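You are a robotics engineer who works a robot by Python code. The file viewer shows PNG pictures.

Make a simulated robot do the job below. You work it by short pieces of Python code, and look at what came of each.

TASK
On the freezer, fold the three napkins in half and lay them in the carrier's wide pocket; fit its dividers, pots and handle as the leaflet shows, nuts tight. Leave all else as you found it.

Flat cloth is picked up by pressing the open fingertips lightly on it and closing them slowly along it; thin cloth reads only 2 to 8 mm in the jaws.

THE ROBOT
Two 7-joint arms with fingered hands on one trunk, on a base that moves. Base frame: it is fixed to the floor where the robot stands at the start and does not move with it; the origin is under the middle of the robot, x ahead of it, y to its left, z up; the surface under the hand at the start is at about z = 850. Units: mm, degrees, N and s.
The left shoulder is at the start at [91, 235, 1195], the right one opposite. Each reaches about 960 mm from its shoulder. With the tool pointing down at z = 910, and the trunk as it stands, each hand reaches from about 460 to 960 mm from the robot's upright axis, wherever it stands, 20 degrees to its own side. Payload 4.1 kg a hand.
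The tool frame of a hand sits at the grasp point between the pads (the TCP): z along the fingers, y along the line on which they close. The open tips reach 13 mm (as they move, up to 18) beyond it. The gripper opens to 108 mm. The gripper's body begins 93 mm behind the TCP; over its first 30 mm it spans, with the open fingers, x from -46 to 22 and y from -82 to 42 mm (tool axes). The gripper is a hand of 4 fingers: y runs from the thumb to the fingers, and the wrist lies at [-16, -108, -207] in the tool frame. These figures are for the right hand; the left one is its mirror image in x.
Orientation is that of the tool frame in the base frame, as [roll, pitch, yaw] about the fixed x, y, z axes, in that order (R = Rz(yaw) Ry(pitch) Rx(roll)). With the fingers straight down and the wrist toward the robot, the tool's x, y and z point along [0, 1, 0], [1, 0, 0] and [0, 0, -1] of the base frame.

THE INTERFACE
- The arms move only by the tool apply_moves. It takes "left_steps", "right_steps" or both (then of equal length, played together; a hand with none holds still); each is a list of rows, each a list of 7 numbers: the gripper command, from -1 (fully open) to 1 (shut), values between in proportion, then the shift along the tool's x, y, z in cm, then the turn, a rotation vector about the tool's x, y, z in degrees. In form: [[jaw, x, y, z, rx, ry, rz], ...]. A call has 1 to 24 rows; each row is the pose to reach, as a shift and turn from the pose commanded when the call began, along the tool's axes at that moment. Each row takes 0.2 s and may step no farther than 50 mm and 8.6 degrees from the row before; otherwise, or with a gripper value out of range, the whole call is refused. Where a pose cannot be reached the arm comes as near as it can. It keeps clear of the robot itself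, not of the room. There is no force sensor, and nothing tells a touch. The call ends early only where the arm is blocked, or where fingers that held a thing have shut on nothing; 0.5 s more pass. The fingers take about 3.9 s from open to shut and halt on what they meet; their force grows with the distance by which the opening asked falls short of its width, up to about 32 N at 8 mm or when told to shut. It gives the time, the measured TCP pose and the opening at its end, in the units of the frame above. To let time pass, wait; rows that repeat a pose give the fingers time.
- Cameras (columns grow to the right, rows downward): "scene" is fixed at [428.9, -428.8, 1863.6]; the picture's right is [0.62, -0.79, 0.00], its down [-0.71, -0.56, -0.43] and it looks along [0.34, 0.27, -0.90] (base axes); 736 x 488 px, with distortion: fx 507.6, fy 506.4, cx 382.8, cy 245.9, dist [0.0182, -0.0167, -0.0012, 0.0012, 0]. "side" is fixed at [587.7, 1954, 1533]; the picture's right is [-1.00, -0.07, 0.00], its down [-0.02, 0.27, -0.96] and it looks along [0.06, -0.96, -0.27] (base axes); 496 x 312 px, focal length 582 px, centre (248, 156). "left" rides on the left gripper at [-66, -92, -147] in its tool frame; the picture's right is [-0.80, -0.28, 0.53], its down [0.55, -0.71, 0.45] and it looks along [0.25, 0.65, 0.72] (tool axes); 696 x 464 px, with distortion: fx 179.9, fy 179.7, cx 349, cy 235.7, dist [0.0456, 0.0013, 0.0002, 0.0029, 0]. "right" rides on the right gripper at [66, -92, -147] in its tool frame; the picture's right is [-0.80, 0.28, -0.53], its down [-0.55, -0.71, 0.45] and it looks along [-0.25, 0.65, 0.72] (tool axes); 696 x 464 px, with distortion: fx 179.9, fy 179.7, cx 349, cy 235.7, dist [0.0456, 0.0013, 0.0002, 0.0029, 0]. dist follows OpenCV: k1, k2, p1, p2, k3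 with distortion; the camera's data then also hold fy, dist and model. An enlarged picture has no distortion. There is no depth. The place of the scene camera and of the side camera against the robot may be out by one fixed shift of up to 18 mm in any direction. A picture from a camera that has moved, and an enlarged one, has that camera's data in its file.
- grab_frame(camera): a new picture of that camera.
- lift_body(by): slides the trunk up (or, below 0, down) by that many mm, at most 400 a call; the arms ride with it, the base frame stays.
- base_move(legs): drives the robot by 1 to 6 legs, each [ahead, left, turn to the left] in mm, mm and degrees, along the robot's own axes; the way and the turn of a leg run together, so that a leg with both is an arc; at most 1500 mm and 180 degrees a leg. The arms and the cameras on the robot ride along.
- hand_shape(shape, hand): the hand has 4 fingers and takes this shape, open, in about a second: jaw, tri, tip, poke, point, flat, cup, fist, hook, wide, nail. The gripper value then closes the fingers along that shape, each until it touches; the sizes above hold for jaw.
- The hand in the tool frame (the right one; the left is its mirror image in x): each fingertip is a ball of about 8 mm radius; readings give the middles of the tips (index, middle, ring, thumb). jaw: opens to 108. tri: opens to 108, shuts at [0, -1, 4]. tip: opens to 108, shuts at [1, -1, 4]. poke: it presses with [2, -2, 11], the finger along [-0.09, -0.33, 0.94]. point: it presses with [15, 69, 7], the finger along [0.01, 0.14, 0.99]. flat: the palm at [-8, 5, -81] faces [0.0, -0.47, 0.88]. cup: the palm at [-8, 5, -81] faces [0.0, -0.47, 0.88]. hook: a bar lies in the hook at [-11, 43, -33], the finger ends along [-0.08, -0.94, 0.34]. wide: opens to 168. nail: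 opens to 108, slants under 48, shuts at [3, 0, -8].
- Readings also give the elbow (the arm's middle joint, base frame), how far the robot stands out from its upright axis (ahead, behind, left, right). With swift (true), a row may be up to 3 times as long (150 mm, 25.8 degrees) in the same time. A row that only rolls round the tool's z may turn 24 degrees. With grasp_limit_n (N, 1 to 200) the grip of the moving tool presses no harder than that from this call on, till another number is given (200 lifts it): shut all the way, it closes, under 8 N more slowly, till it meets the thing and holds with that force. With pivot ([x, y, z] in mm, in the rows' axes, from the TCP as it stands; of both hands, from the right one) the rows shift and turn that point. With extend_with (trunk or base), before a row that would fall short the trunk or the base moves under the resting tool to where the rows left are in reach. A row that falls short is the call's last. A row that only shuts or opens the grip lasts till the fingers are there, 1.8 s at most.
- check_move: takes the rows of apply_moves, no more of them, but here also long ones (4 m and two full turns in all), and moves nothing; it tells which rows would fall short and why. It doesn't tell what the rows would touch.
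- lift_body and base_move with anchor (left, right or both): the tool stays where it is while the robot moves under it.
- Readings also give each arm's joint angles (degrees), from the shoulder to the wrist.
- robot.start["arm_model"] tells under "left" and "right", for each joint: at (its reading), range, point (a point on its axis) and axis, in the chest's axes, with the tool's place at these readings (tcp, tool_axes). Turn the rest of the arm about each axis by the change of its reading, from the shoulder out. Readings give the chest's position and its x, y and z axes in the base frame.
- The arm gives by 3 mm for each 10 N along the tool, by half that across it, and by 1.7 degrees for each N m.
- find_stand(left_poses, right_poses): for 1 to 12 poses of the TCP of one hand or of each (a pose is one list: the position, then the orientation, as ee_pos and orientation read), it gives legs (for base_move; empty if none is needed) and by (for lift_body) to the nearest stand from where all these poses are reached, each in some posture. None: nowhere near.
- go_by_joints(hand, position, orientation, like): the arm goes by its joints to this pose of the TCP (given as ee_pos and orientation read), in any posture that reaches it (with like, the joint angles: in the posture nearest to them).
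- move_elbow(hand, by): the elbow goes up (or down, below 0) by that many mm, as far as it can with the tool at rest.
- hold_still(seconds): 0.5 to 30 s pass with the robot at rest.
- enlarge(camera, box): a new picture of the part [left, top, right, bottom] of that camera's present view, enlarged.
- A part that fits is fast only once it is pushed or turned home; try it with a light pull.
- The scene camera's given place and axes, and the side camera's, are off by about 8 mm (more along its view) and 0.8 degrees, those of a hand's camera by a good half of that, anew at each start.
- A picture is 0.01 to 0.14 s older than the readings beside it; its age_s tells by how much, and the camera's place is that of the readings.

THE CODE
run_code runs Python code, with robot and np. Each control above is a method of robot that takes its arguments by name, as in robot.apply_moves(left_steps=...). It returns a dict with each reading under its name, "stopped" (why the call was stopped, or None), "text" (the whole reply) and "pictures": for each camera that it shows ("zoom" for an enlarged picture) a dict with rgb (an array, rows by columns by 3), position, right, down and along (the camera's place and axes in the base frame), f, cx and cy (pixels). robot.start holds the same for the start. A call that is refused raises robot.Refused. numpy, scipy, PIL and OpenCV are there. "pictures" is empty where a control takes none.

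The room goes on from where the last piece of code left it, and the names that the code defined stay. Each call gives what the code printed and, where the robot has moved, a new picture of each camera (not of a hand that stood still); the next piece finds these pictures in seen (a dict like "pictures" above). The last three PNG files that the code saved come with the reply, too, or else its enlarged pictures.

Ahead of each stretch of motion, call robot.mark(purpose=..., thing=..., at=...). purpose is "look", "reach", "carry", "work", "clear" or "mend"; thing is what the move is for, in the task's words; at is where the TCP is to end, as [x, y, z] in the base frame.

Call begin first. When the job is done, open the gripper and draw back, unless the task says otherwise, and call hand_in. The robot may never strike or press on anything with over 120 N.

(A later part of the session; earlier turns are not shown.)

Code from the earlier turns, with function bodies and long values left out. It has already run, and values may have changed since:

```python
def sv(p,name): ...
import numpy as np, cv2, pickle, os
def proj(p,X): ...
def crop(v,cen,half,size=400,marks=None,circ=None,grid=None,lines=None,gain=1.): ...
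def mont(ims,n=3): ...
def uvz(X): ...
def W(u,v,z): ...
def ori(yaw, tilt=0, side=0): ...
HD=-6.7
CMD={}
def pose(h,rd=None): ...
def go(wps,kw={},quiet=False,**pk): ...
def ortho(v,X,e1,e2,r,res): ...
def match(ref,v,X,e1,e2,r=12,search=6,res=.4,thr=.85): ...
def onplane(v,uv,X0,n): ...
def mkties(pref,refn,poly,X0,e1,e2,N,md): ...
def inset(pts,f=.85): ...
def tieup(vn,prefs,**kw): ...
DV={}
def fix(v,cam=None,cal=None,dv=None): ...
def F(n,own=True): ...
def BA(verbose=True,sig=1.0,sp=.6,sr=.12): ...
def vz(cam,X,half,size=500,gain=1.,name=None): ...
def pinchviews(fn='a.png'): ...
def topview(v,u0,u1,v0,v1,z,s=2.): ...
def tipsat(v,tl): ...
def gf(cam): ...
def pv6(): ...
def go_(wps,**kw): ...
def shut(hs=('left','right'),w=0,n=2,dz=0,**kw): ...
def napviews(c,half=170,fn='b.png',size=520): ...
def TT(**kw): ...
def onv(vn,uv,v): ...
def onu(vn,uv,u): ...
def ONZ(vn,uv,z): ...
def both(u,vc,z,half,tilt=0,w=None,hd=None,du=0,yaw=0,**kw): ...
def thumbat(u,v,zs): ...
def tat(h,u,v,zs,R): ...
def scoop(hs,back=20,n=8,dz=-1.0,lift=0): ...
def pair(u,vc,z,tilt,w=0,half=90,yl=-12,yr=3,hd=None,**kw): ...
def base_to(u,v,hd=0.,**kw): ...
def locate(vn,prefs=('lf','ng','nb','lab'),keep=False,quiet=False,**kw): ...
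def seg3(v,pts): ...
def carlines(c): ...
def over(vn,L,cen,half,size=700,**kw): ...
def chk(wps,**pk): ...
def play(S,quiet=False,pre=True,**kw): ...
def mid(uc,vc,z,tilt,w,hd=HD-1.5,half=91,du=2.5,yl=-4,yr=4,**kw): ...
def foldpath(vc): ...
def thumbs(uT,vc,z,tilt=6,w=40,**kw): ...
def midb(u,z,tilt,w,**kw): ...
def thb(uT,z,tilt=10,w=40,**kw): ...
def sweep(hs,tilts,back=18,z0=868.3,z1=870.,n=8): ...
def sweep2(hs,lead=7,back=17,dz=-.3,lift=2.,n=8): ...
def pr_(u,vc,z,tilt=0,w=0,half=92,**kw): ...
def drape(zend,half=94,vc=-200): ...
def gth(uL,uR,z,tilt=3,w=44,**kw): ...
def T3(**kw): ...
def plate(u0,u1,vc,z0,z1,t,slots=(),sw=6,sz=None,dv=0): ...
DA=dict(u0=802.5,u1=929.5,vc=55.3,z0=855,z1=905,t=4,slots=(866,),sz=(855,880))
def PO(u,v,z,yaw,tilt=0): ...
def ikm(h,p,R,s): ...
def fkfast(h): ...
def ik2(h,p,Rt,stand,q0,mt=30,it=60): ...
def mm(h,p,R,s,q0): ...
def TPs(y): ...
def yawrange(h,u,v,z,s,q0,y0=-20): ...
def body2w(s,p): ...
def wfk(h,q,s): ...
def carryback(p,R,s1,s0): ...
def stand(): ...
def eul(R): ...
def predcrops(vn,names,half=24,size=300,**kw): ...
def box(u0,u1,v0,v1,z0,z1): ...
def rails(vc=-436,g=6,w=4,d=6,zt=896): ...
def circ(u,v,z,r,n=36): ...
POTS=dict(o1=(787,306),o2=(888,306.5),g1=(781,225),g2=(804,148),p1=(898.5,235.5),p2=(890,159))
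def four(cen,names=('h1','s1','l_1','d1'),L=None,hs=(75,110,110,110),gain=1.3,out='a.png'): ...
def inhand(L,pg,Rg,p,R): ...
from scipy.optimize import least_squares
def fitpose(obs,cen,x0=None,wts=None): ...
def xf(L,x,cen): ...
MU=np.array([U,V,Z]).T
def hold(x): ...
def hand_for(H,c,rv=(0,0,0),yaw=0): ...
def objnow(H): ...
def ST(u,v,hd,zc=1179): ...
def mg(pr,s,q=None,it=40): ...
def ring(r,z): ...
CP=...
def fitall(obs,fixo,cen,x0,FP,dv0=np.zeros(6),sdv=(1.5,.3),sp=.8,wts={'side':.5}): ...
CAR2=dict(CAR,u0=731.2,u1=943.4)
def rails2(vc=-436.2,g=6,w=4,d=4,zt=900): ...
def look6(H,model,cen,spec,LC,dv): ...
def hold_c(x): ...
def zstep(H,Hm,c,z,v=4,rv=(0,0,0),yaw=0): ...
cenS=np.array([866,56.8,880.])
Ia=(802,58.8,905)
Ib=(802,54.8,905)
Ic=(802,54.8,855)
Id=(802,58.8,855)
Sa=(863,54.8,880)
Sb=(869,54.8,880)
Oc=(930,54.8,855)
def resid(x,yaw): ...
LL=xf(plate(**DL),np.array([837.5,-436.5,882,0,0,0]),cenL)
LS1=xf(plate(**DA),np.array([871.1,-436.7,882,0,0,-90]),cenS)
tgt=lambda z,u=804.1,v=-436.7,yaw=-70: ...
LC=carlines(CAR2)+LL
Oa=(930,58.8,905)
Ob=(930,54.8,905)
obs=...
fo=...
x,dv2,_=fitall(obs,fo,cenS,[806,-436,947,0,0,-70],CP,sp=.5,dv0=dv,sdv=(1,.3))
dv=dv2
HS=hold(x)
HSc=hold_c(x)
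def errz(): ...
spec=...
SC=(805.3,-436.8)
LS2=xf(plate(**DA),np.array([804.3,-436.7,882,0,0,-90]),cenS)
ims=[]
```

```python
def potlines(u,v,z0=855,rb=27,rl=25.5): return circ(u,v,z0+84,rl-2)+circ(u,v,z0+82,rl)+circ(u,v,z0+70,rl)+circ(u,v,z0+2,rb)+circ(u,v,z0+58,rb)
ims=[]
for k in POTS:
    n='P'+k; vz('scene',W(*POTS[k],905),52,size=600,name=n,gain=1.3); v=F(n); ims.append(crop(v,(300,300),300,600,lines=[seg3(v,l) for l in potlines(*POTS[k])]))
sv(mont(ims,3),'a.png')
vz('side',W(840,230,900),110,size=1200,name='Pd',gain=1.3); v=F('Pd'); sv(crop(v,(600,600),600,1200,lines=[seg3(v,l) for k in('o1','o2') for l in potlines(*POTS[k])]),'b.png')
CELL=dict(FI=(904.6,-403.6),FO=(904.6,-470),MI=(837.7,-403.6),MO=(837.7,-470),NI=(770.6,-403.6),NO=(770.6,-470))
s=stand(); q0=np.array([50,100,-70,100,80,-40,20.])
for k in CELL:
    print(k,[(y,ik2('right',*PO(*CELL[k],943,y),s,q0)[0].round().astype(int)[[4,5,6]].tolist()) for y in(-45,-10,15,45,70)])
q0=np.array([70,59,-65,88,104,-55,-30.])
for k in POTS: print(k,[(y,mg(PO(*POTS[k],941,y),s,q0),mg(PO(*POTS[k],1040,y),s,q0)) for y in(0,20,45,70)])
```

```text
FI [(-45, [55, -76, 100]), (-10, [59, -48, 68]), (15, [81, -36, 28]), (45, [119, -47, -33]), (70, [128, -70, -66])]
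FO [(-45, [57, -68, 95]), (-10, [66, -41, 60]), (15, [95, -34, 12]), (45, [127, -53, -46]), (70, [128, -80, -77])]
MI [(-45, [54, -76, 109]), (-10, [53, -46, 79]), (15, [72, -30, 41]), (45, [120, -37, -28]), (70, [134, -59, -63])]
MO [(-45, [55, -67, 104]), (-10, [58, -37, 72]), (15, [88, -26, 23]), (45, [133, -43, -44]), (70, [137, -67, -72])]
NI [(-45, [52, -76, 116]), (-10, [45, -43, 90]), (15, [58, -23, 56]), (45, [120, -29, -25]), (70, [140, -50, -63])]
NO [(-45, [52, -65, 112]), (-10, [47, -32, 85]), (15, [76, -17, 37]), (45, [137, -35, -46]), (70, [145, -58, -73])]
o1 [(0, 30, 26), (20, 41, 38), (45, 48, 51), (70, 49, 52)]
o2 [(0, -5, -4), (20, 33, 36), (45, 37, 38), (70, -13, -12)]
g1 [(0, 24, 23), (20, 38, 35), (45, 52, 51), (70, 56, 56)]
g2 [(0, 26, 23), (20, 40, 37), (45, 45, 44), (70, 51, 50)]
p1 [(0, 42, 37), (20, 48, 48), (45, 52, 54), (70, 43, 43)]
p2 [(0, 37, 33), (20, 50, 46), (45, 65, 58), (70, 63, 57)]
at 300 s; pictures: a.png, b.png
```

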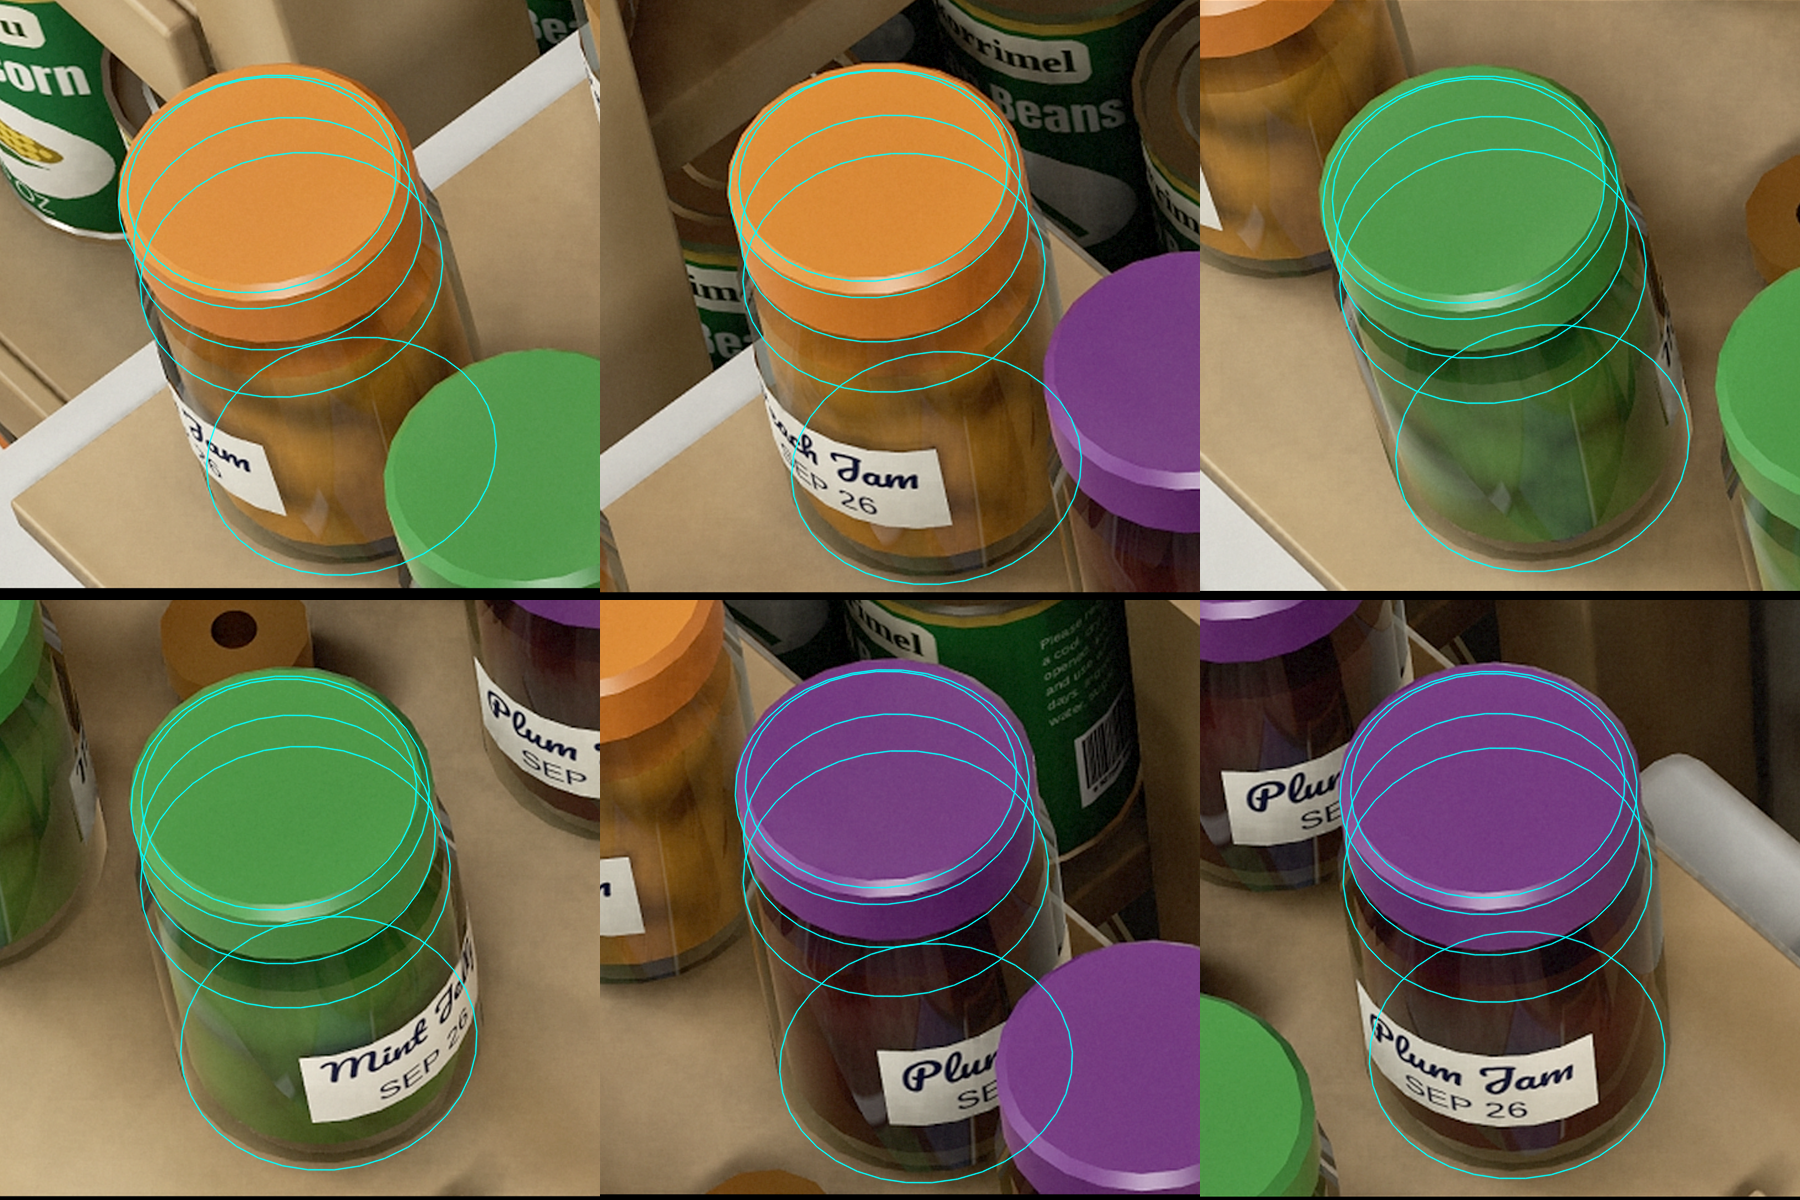

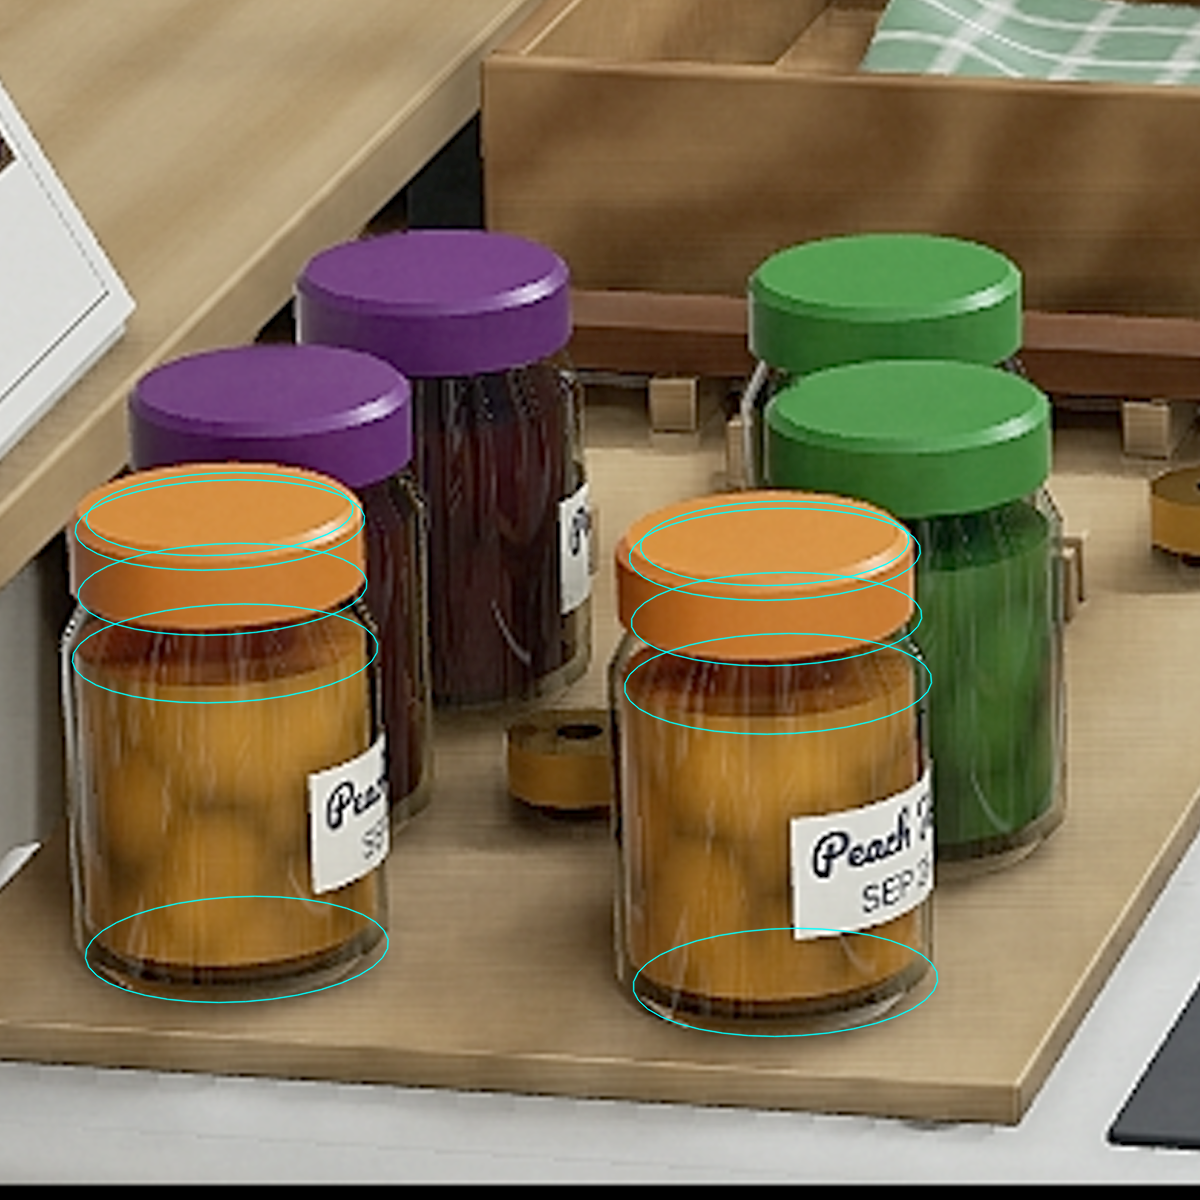

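```python
def lidmask(rgb,col):
    h=cv2.cvtColor(rgb,cv2.COLOR_RGB2HSV).astype(int); H,S,Vv=h[...,0],h[...,1],h[...,2]
    if col=='o': m=(H>=9)&(H<=19)&(S>150)&(Vv>150)
    if col=='g': m=(H>=50)&(H<=70)&(S>90)&(Vv>95)
    if col=='p': m=(H>=135)&(H<=158)&(S>90)&(Vv>70)
    return cv2.morphologyEx(m.astype(np.uint8),cv2.MORPH_CLOSE,np.ones((5,5),np.uint8))
AN=np.linspace(0,2*np.pi,72,endpoint=False)
def lidhull(v,u,vv,zt,r):
    pts=np.vstack([np.c_[u+rr*np.cos(AN),vv+rr*np.sin(AN),np.full(72,z)] for rr,z in((r-2,zt),(r,zt-2),(r,zt-14.5))])
    return cv2.convexHull(proj(v,pts@MU.T).astype(np.float32))
def lidfit(k,views,x0,fixz=None):
    data=[]
    for n in views:
        v=F(n); m=lidmask(v['rgb'],k[0]); cs,_=cv2.findContours(m,cv2.RETR_LIST,cv2.CHAIN_APPROX_NONE); pts=np.vstack([c[:,0] for c in cs]).astype(float)[::3]
        s=v['f']/((W(*x0[:3])-v['position'])@v['along']); hull=lidhull(v,*x0)
        d=np.array([cv2.pointPolygonTest(hull,tuple(p),True) for p in pts])/s; data.append((v,pts[abs(d)<3.5],s))
    def res(x):
        o=[np.array([cv2.pointPolygonTest(lidhull(v,*x) if i==0 else hl,tuple(p),True) if not (hl:=lidhull(v,*x) if i==0 else hl) is None else 0 for i,p in enumerate(pts)])/s for v,pts,s in data] if False else []
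        for v,pts,s in data:
            hl=lidhull(v,*x); o.append(np.array([cv2.pointPolygonTest(hl,(float(p[0]),float(p[1])),True) for p in pts])/s)
        return np.r_[np.concatenate(o),(x[2]-x0[2])*(30 if fixz else .3),(x[3]-x0[3])*(30 if fixz else .3)]
    r=least_squares(res,x0,loss='cauchy',f_scale=.3,diff_step=None,x_scale=1,jac='3-point') if False else None
    x=np.array(x0,float)
    for it in range(12):
        f=res(x); J=np.array([(res(x+.2*e)-res(x-.2*e))/.4 for e in np.eye(4)]).T; w=1/(1+(f/(1.0 if it<4 else .35))**2); w[-2:]=1
        x-=np.linalg.solve(J.T@(J*w[:,None]),J.T@(w*f))
    return x,np.median(abs(f))
for k in POTS:
    x,e=lidfit(k,['P'+k,'Pd'],[POTS[k][0]+1,POTS[k][1],940.5,26]); print(k,x.round(1),round(e,2))
```

```text
o1 [788.2 306.3 940.7  25.5] 0.21
o2 [888.3 306.5 940.5  25.4] 0.32
g1 [781.4 225.3 941.1  25.3] 0.22
g2 [804.5 148.1 940.4  25.4] 0.17
p1 [899.4 235.8 940.6  25.3] 0.22
p2 [890.2 159.2 940.5  25.3] 0.27
at 300 s; pictures: none, as the robot has not moved
```

```python
POTS=dict(o1=(788.2,306.3),o2=(888.3,306.5),g1=(781.4,225.3),g2=(804.5,148.1),p1=(899.4,235.8),p2=(890.2,159.2))
p,R=hand_for(HSc,(*SC,881.5),yaw=-89.7)
robot.mark(purpose='clear',thing='short divider',at=W(835,-450,1015).tolist())
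go([dict(right=(p,R,0))],v=12,quiet=True)
go([dict(right=(p,R,18),gv=30)],quiet=True)
k='p2'; yw=20
robot.mark(purpose='reach',thing='purple pot',at=W(*POTS[k],939.5).tolist())
go([dict(right=(p+[0,0,30],R,19),v=20,b=10),dict(right=(W(830,-455,1020),ori(HD+8),24),b=40),dict(right=(W(840,-250,1025),ori(HD+14),42),b=60),dict(right=(W(*POTS[k],1010),ori(HD+yw),66),b=35),dict(right=(W(*POTS[k],966),ori(HD+yw),66),v=25)])
four((*POTS[k],945),hs=(70,80,80,80),L=potlines(*POTS[k],856.5,28,25.7)[:3])
vz('scene',W(838,-436,900),115,size=900,name='pk',gain=1.6); sv(crop(F('pk'),(450,450),450,900,lines=[seg3(F('pk'),l) for l in [LL[0],LS1[0],LS2[0]]]),'b.png')
```

```text
t 307.6 rows 22
right uvz [889.1 161.2 966.4] err [-1.1  2.   0.4] rot [-0.2  0.2 -0. ] w 65.4 q [78, 38, -72, 80, 52, -70, 67] [[8.8, 40.0, 4.6], [-9.6, 41.3, 3.5], [-26.7, -8.0, -60.7], [-4.9, -41.2, 3.4]]
at 308 s; pictures: scene, right, side, a.png, b.png
```

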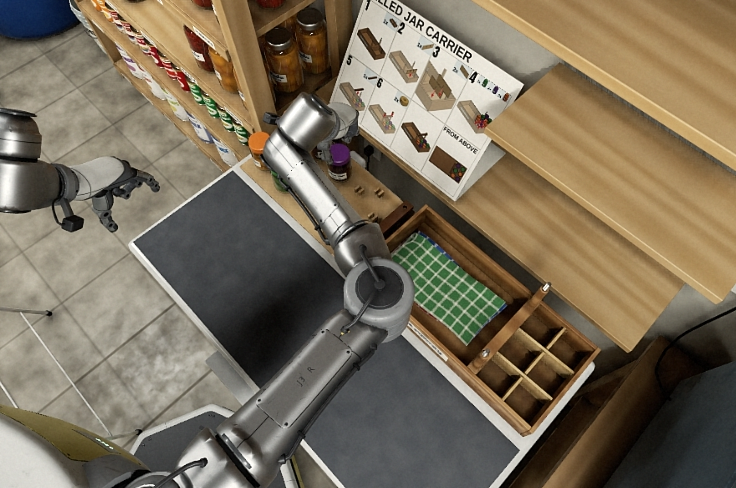

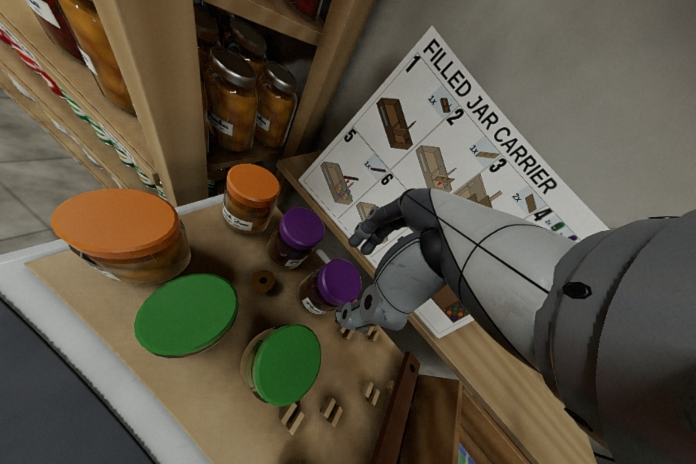

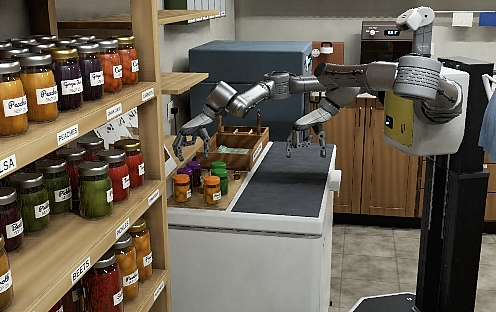

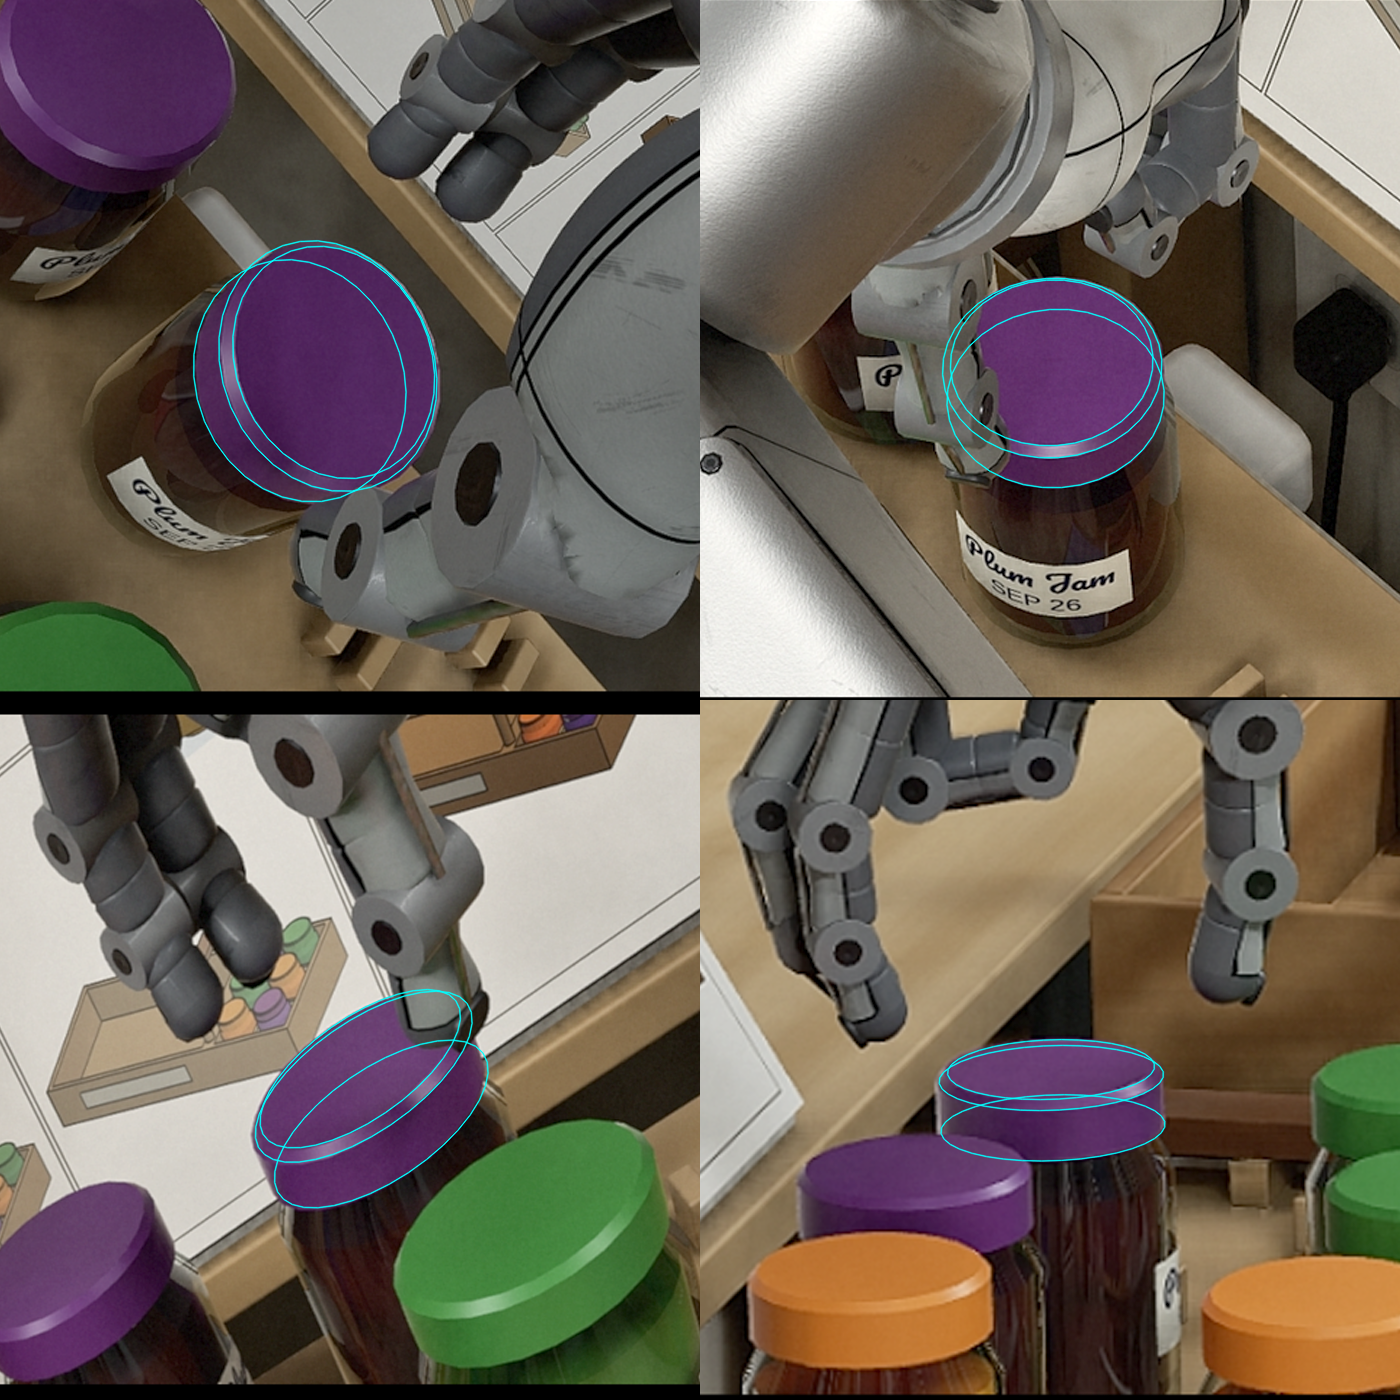

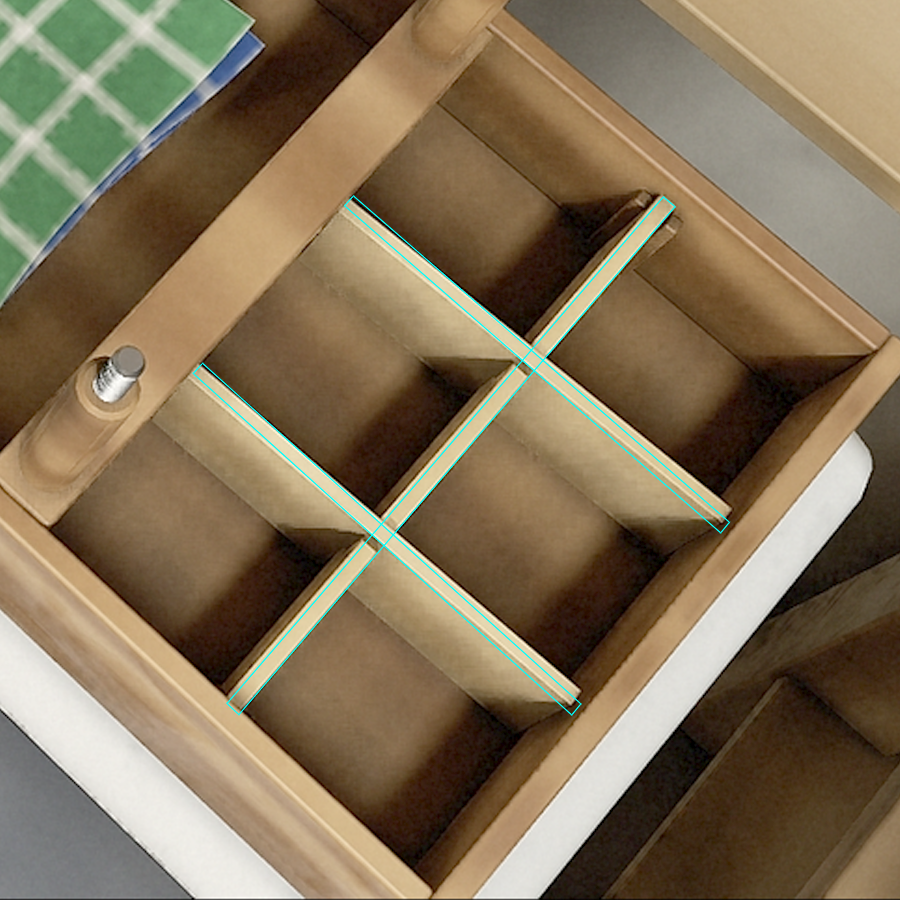

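```python
def poterr(): return uvz(pose('right')[0]-CMD['right'][0])
e=poterr()
go([dict(right=(W(POTS[k][0]-e[0]*.7,POTS[k][1]-e[1]*.7,939.5),ori(HD+yw),64))],v=14,quiet=True)
shut(('right',),n=1)
four((*POTS[k],930),hs=(70,80,80,80),L=potlines(*POTS[k],856.5,28,25.7))
z=robot.enlarge(camera='scene',box=[420,135,495,205])['pictures']['zoom']; z2=robot.enlarge(camera='scene',box=[440,85,510,145])['pictures']['zoom']
sv(np.hstack([cv2.resize(z['rgb'],(750,700)),cv2.resize(z2['rgb'],(816,700))]),'b.png')
```

```text
t 310.9 rows 1
right uvz [891.  158.2 939.6] err [0.  0.5 0.1] rot [-0.2  0.2 -0. ] w 40.3 q [76, 37, -72, 80, 50, -68, 67] [[11.0, 29.9, 4.0], [-9.5, 28.6, 3.7], [-27.2, -6.7, -65.2], [-3.1, -31.1, 2.8]]
at 311 s; pictures: scene, right, side, a.png, b.png
```

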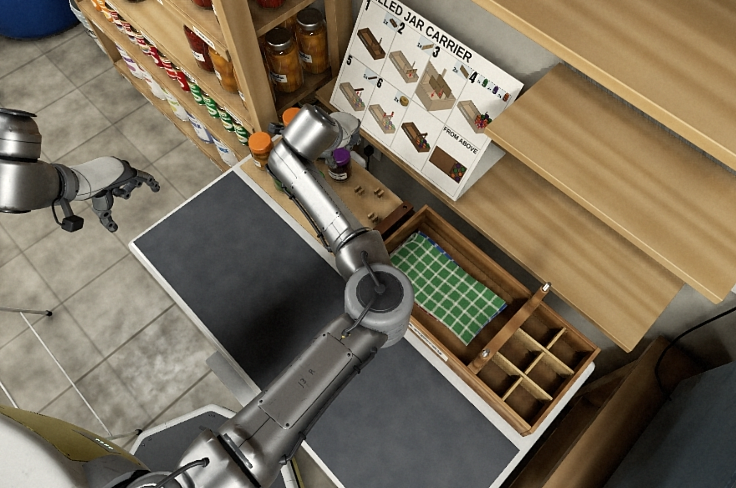

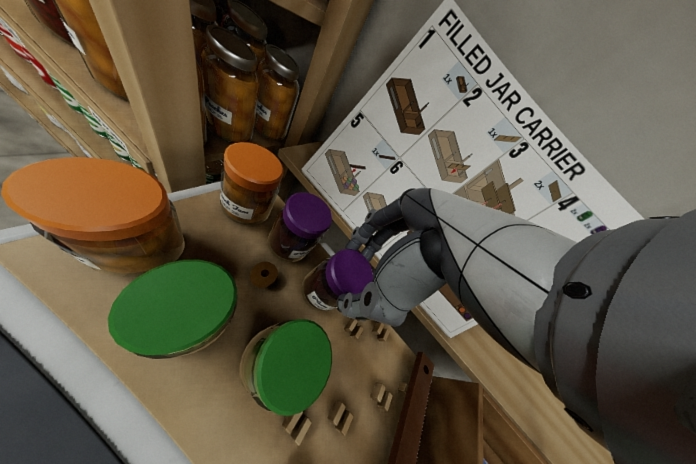

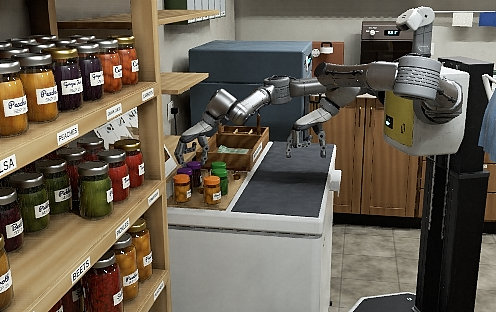

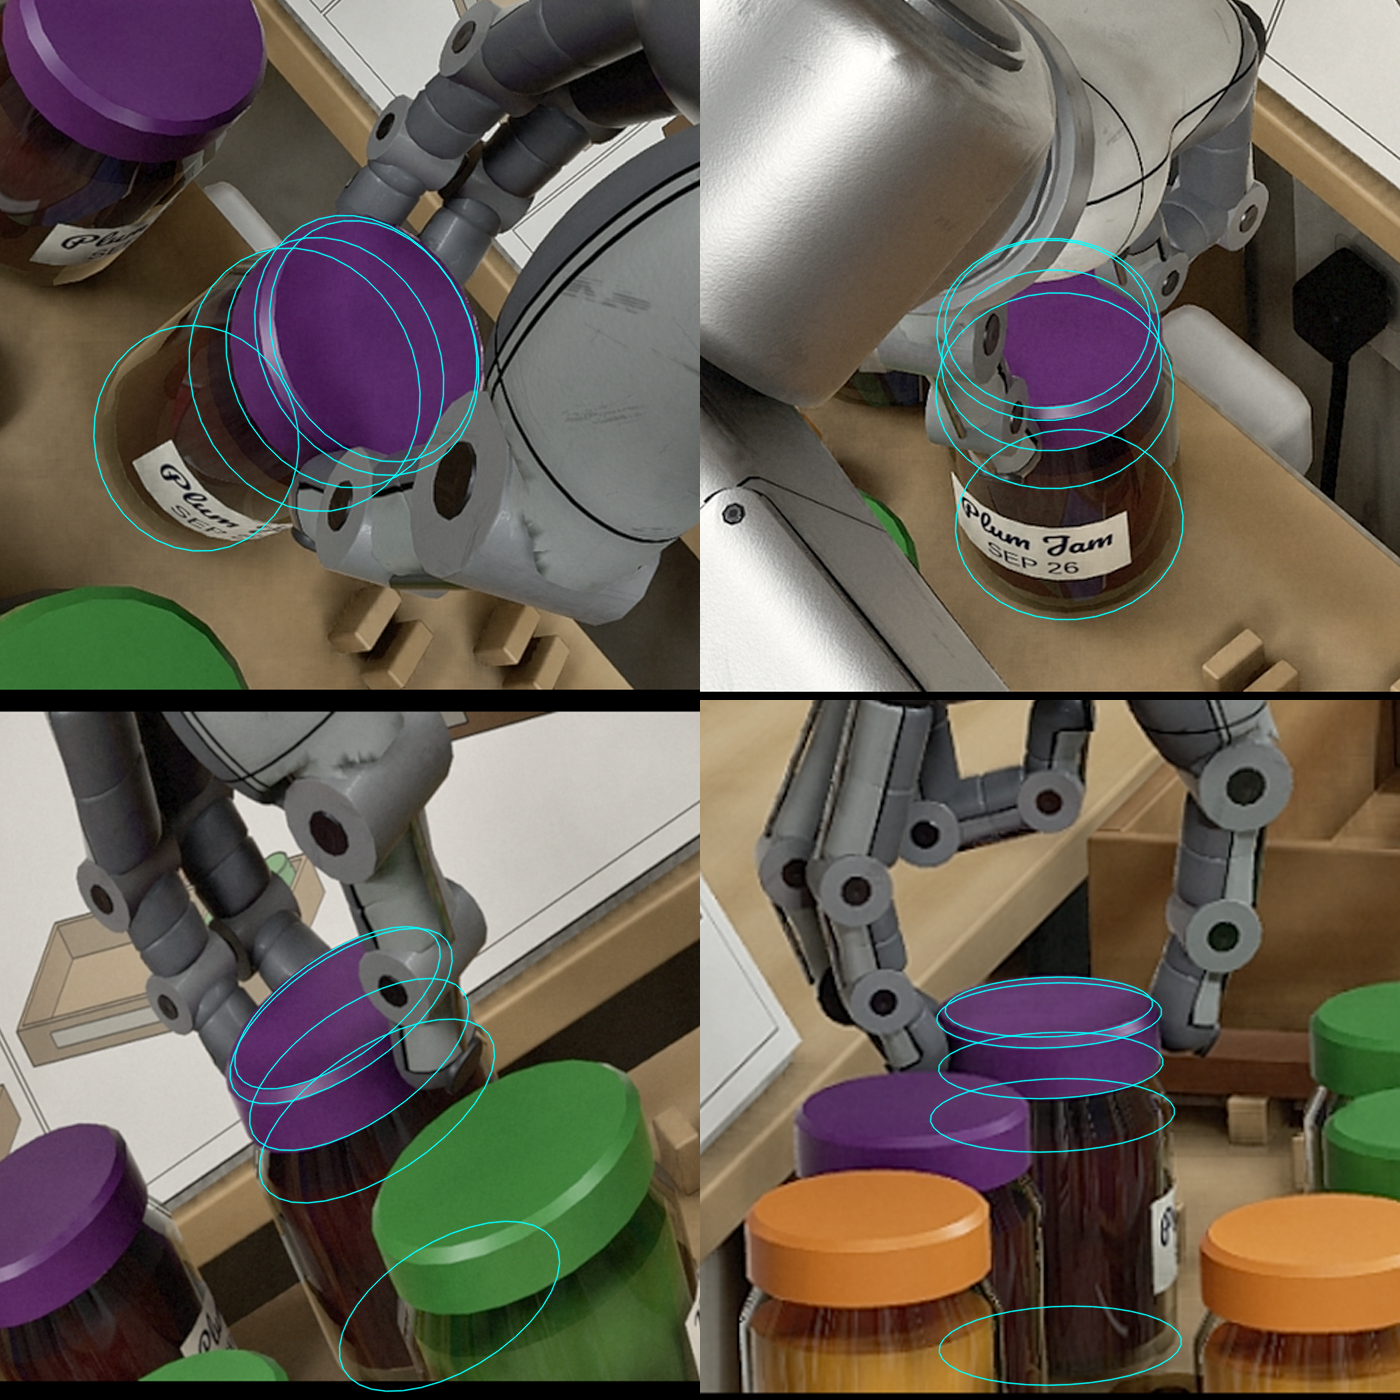

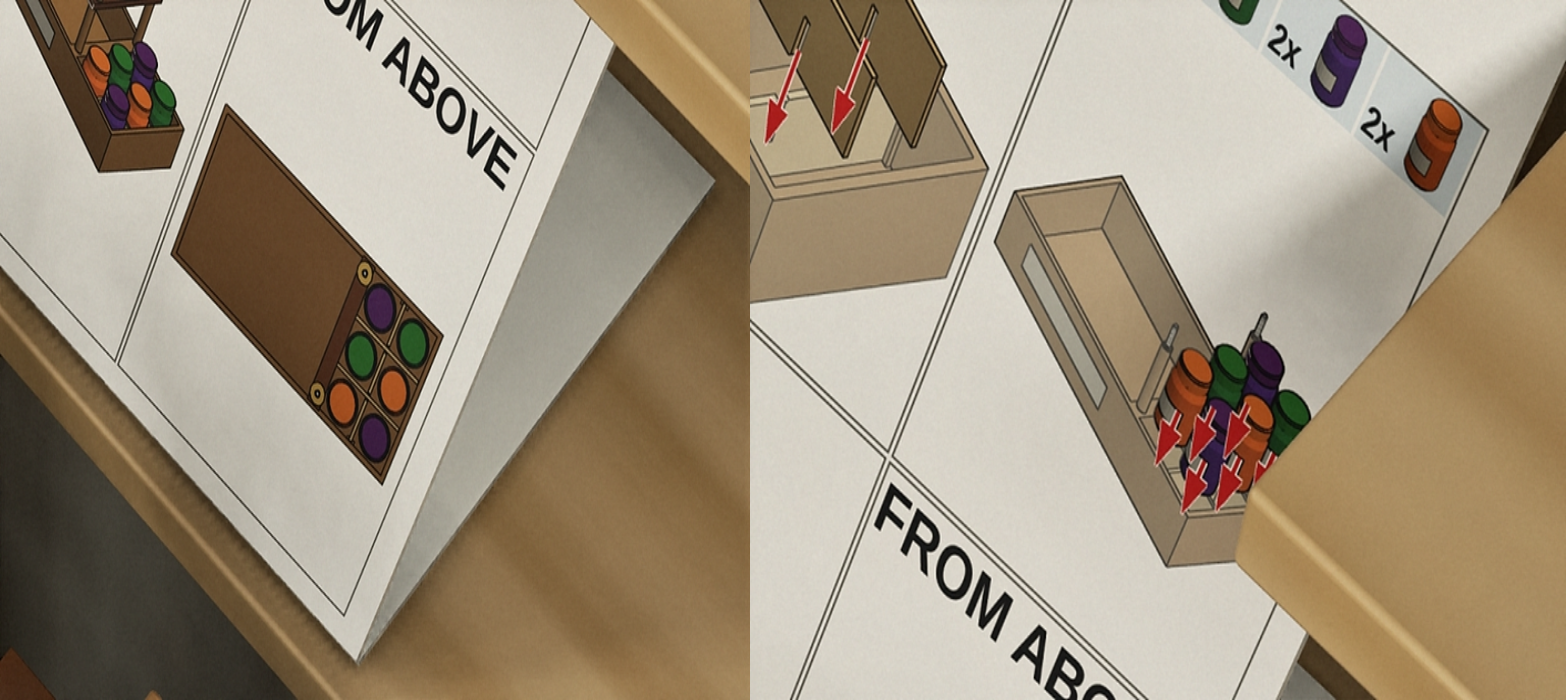

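```python
def potmodel(): return potlines(0,0,1.0,28,25.7)   # origin at the pot's bottom middle
def carry(k,cell,yw0,yw1,zh=921.5):
    global HP
    HP=hold(np.r_[POTS[k],855.5,0,0,0]); c=CELL[cell]; u,v=POTS[k]
    robot.mark(purpose='carry',thing={'p':'purple','g':'green','o':'orange'}[k[0]]+' pot',at=W(*c,941).tolist())
    f=lambda u_,v_,z_,t:(*hand_for(HP,(u_,v_,z_),yaw=(yw1-yw0)*t),0)
    wps=[dict(right=f(u,v,868,0),v=14,b=0),dict(right=f(u,v,968,0),v=36,b=25 if v<200 else 14),dict(right=f(838,-250,964,.75),b=70),dict(right=f(838+.25*(c[0]-838),-412 if c[1]>-430 else -430,962,.95),b=25),dict(right=f(*c,960,1),b=10,v=25),dict(right=f(*c,zh,1),v=18)]
    go(wps)
def potlook(cell,z=935,H=None):
    xo=objnow(H or HP); print('expected',xo.round(1)); L=xf(potmodel(),xo,np.zeros(3)); c=CELL[cell]; ims=[]
    for cam,h,g in(('right',55,1.8),('scene',60,1.6),('side',60,1.5)):
        n='y%d'%len(ims); vz(cam,W(*c,z if cam=='right' else z+20),h,size=600,name=n,gain=g); DV[n]=dv if cam=='right' else None; v=F(n)
        ims.append(crop(v,(300,300),300,600,lines=[seg3(v,l) for l in L+[LL[0],LS1[0],LS2[0],carlines(CAR2)[2]]]))
    sv(mont(ims+[F('y%d'%i)['rgb'] for i in range(3)],3),'a.png')
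dv=np.r_[MU@np.array([.2,.4,1.1]),MU@np.array([.25,-.3,-.2])]
CELL=dict(FI=(904.3,-403.6),FO=(905.4,-469.8),MI=(837.4,-403.6),MO=(839.2,-469.8),NI=(770.4,-403.6),NO=(771.4,-469.8))
carry('p2','FI',20,-10); potlook('FI')
```

```text
t 316.7 rows 23
right uvz [ 903.6 -404.4 1005. ] err [-1.   0.4 -0.6] rot [0.  0.1 0.1] w 38.4 q [55, 98, -65, 101, 66, -56, 63] [[8.6, 29.8, 3.6], [-9.9, 29.1, 4.0], [-26.9, -3.4, -70.8], [-3.1, -31.1, 2.8]]
expected [ 903.2 -403.2  920.9   -0.     0.1  -29.9]
at 317 s; pictures: scene, right, side, a.png
```

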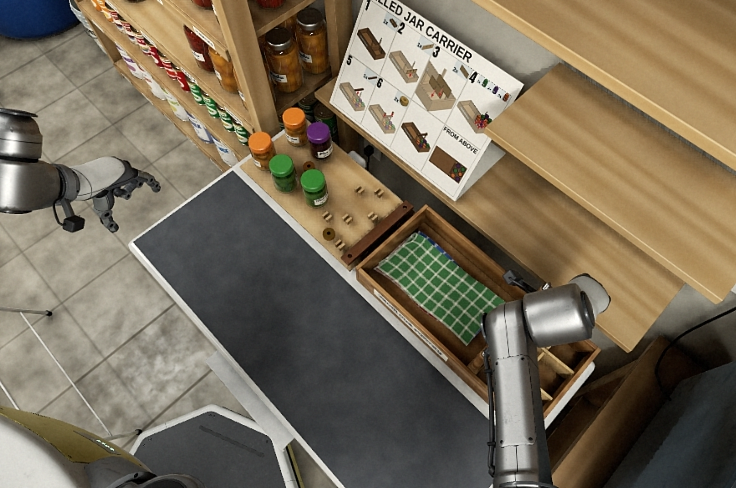

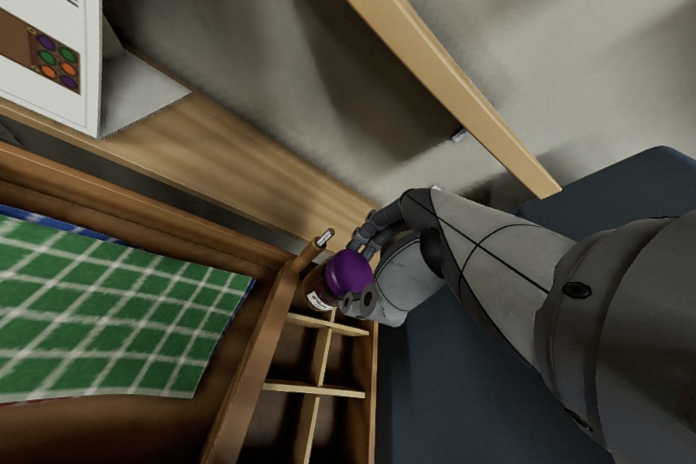

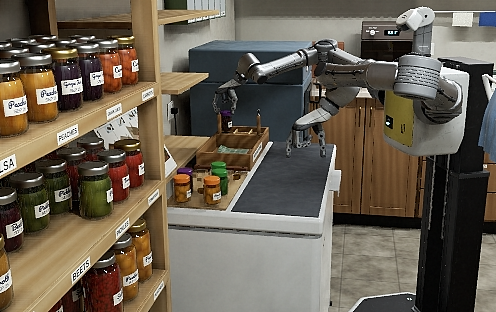

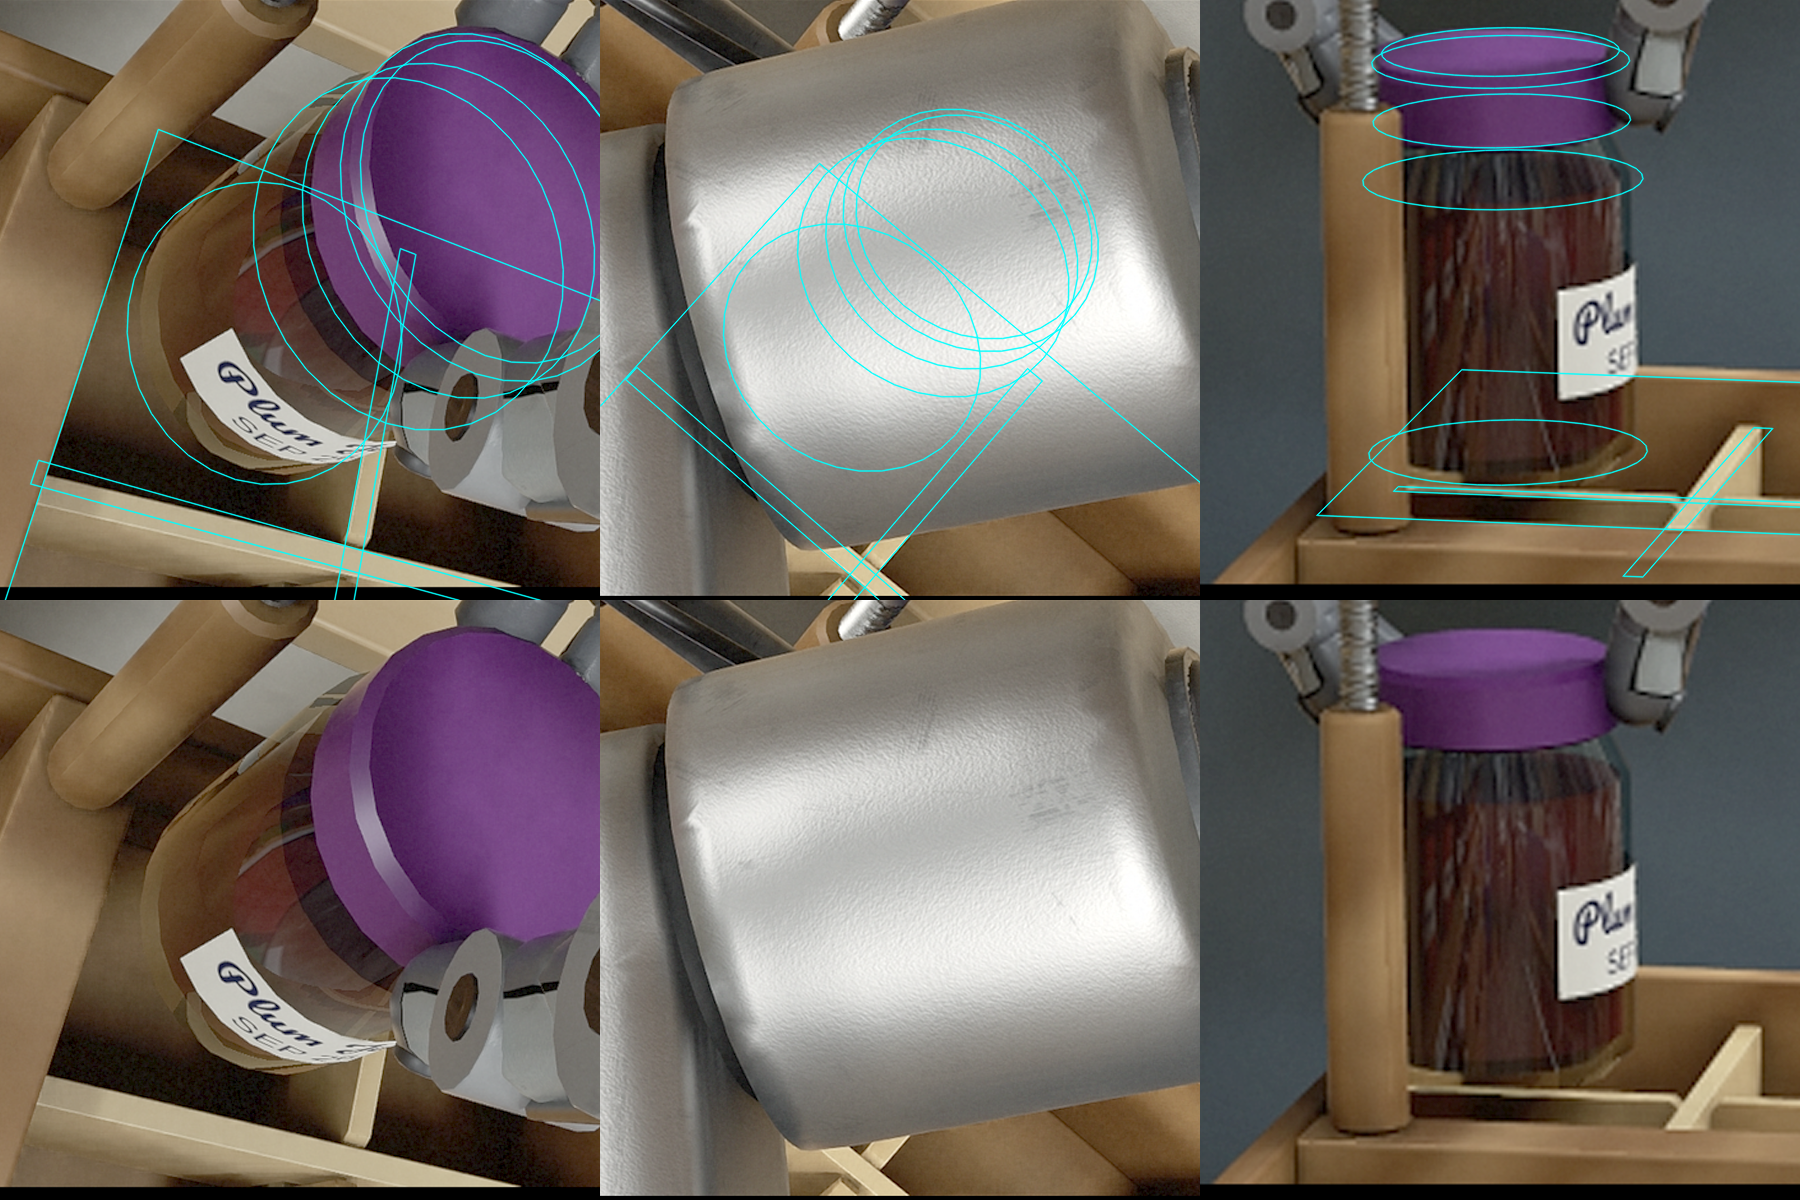

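```python
def lower(cell,dyaw,d=(0,0)):
    c=np.array(CELL[cell])+d; f=lambda z:(*hand_for(HP,(*c,z),yaw=dyaw),0)
    go([dict(right=f(916),b=0,v=5),dict(right=f(901))],v=7,quiet=True,ramp=False); e=poterr(); print('err',e)
    if e[2]>1.0: return False
    go([dict(right=f(866),b=0,v=14),dict(right=f(856),v=5)],ramp=False); return True
ok=lower('FI',-30); potlook('FI',915)
```

```text
err [-0.7  0.  -0.4]
t 319.5 rows 5
right uvz [ 903.9 -403.7  941.9] err [-0.7  1.1  1.8] rot [ 0.1 -0.   0.1] w 38.4 q [49, 95, -67, 100, 59, -50, 69] [[10.4, 30.0, 3.0], [-8.6, 28.8, 3.7], [-26.9, -3.4, -70.8], [-3.1, -31.1, 2.8]]
expected [ 903.7 -402.3  857.8    0.1    0.   -29.9]
at 320 s; pictures: scene, right, side, a.png
```

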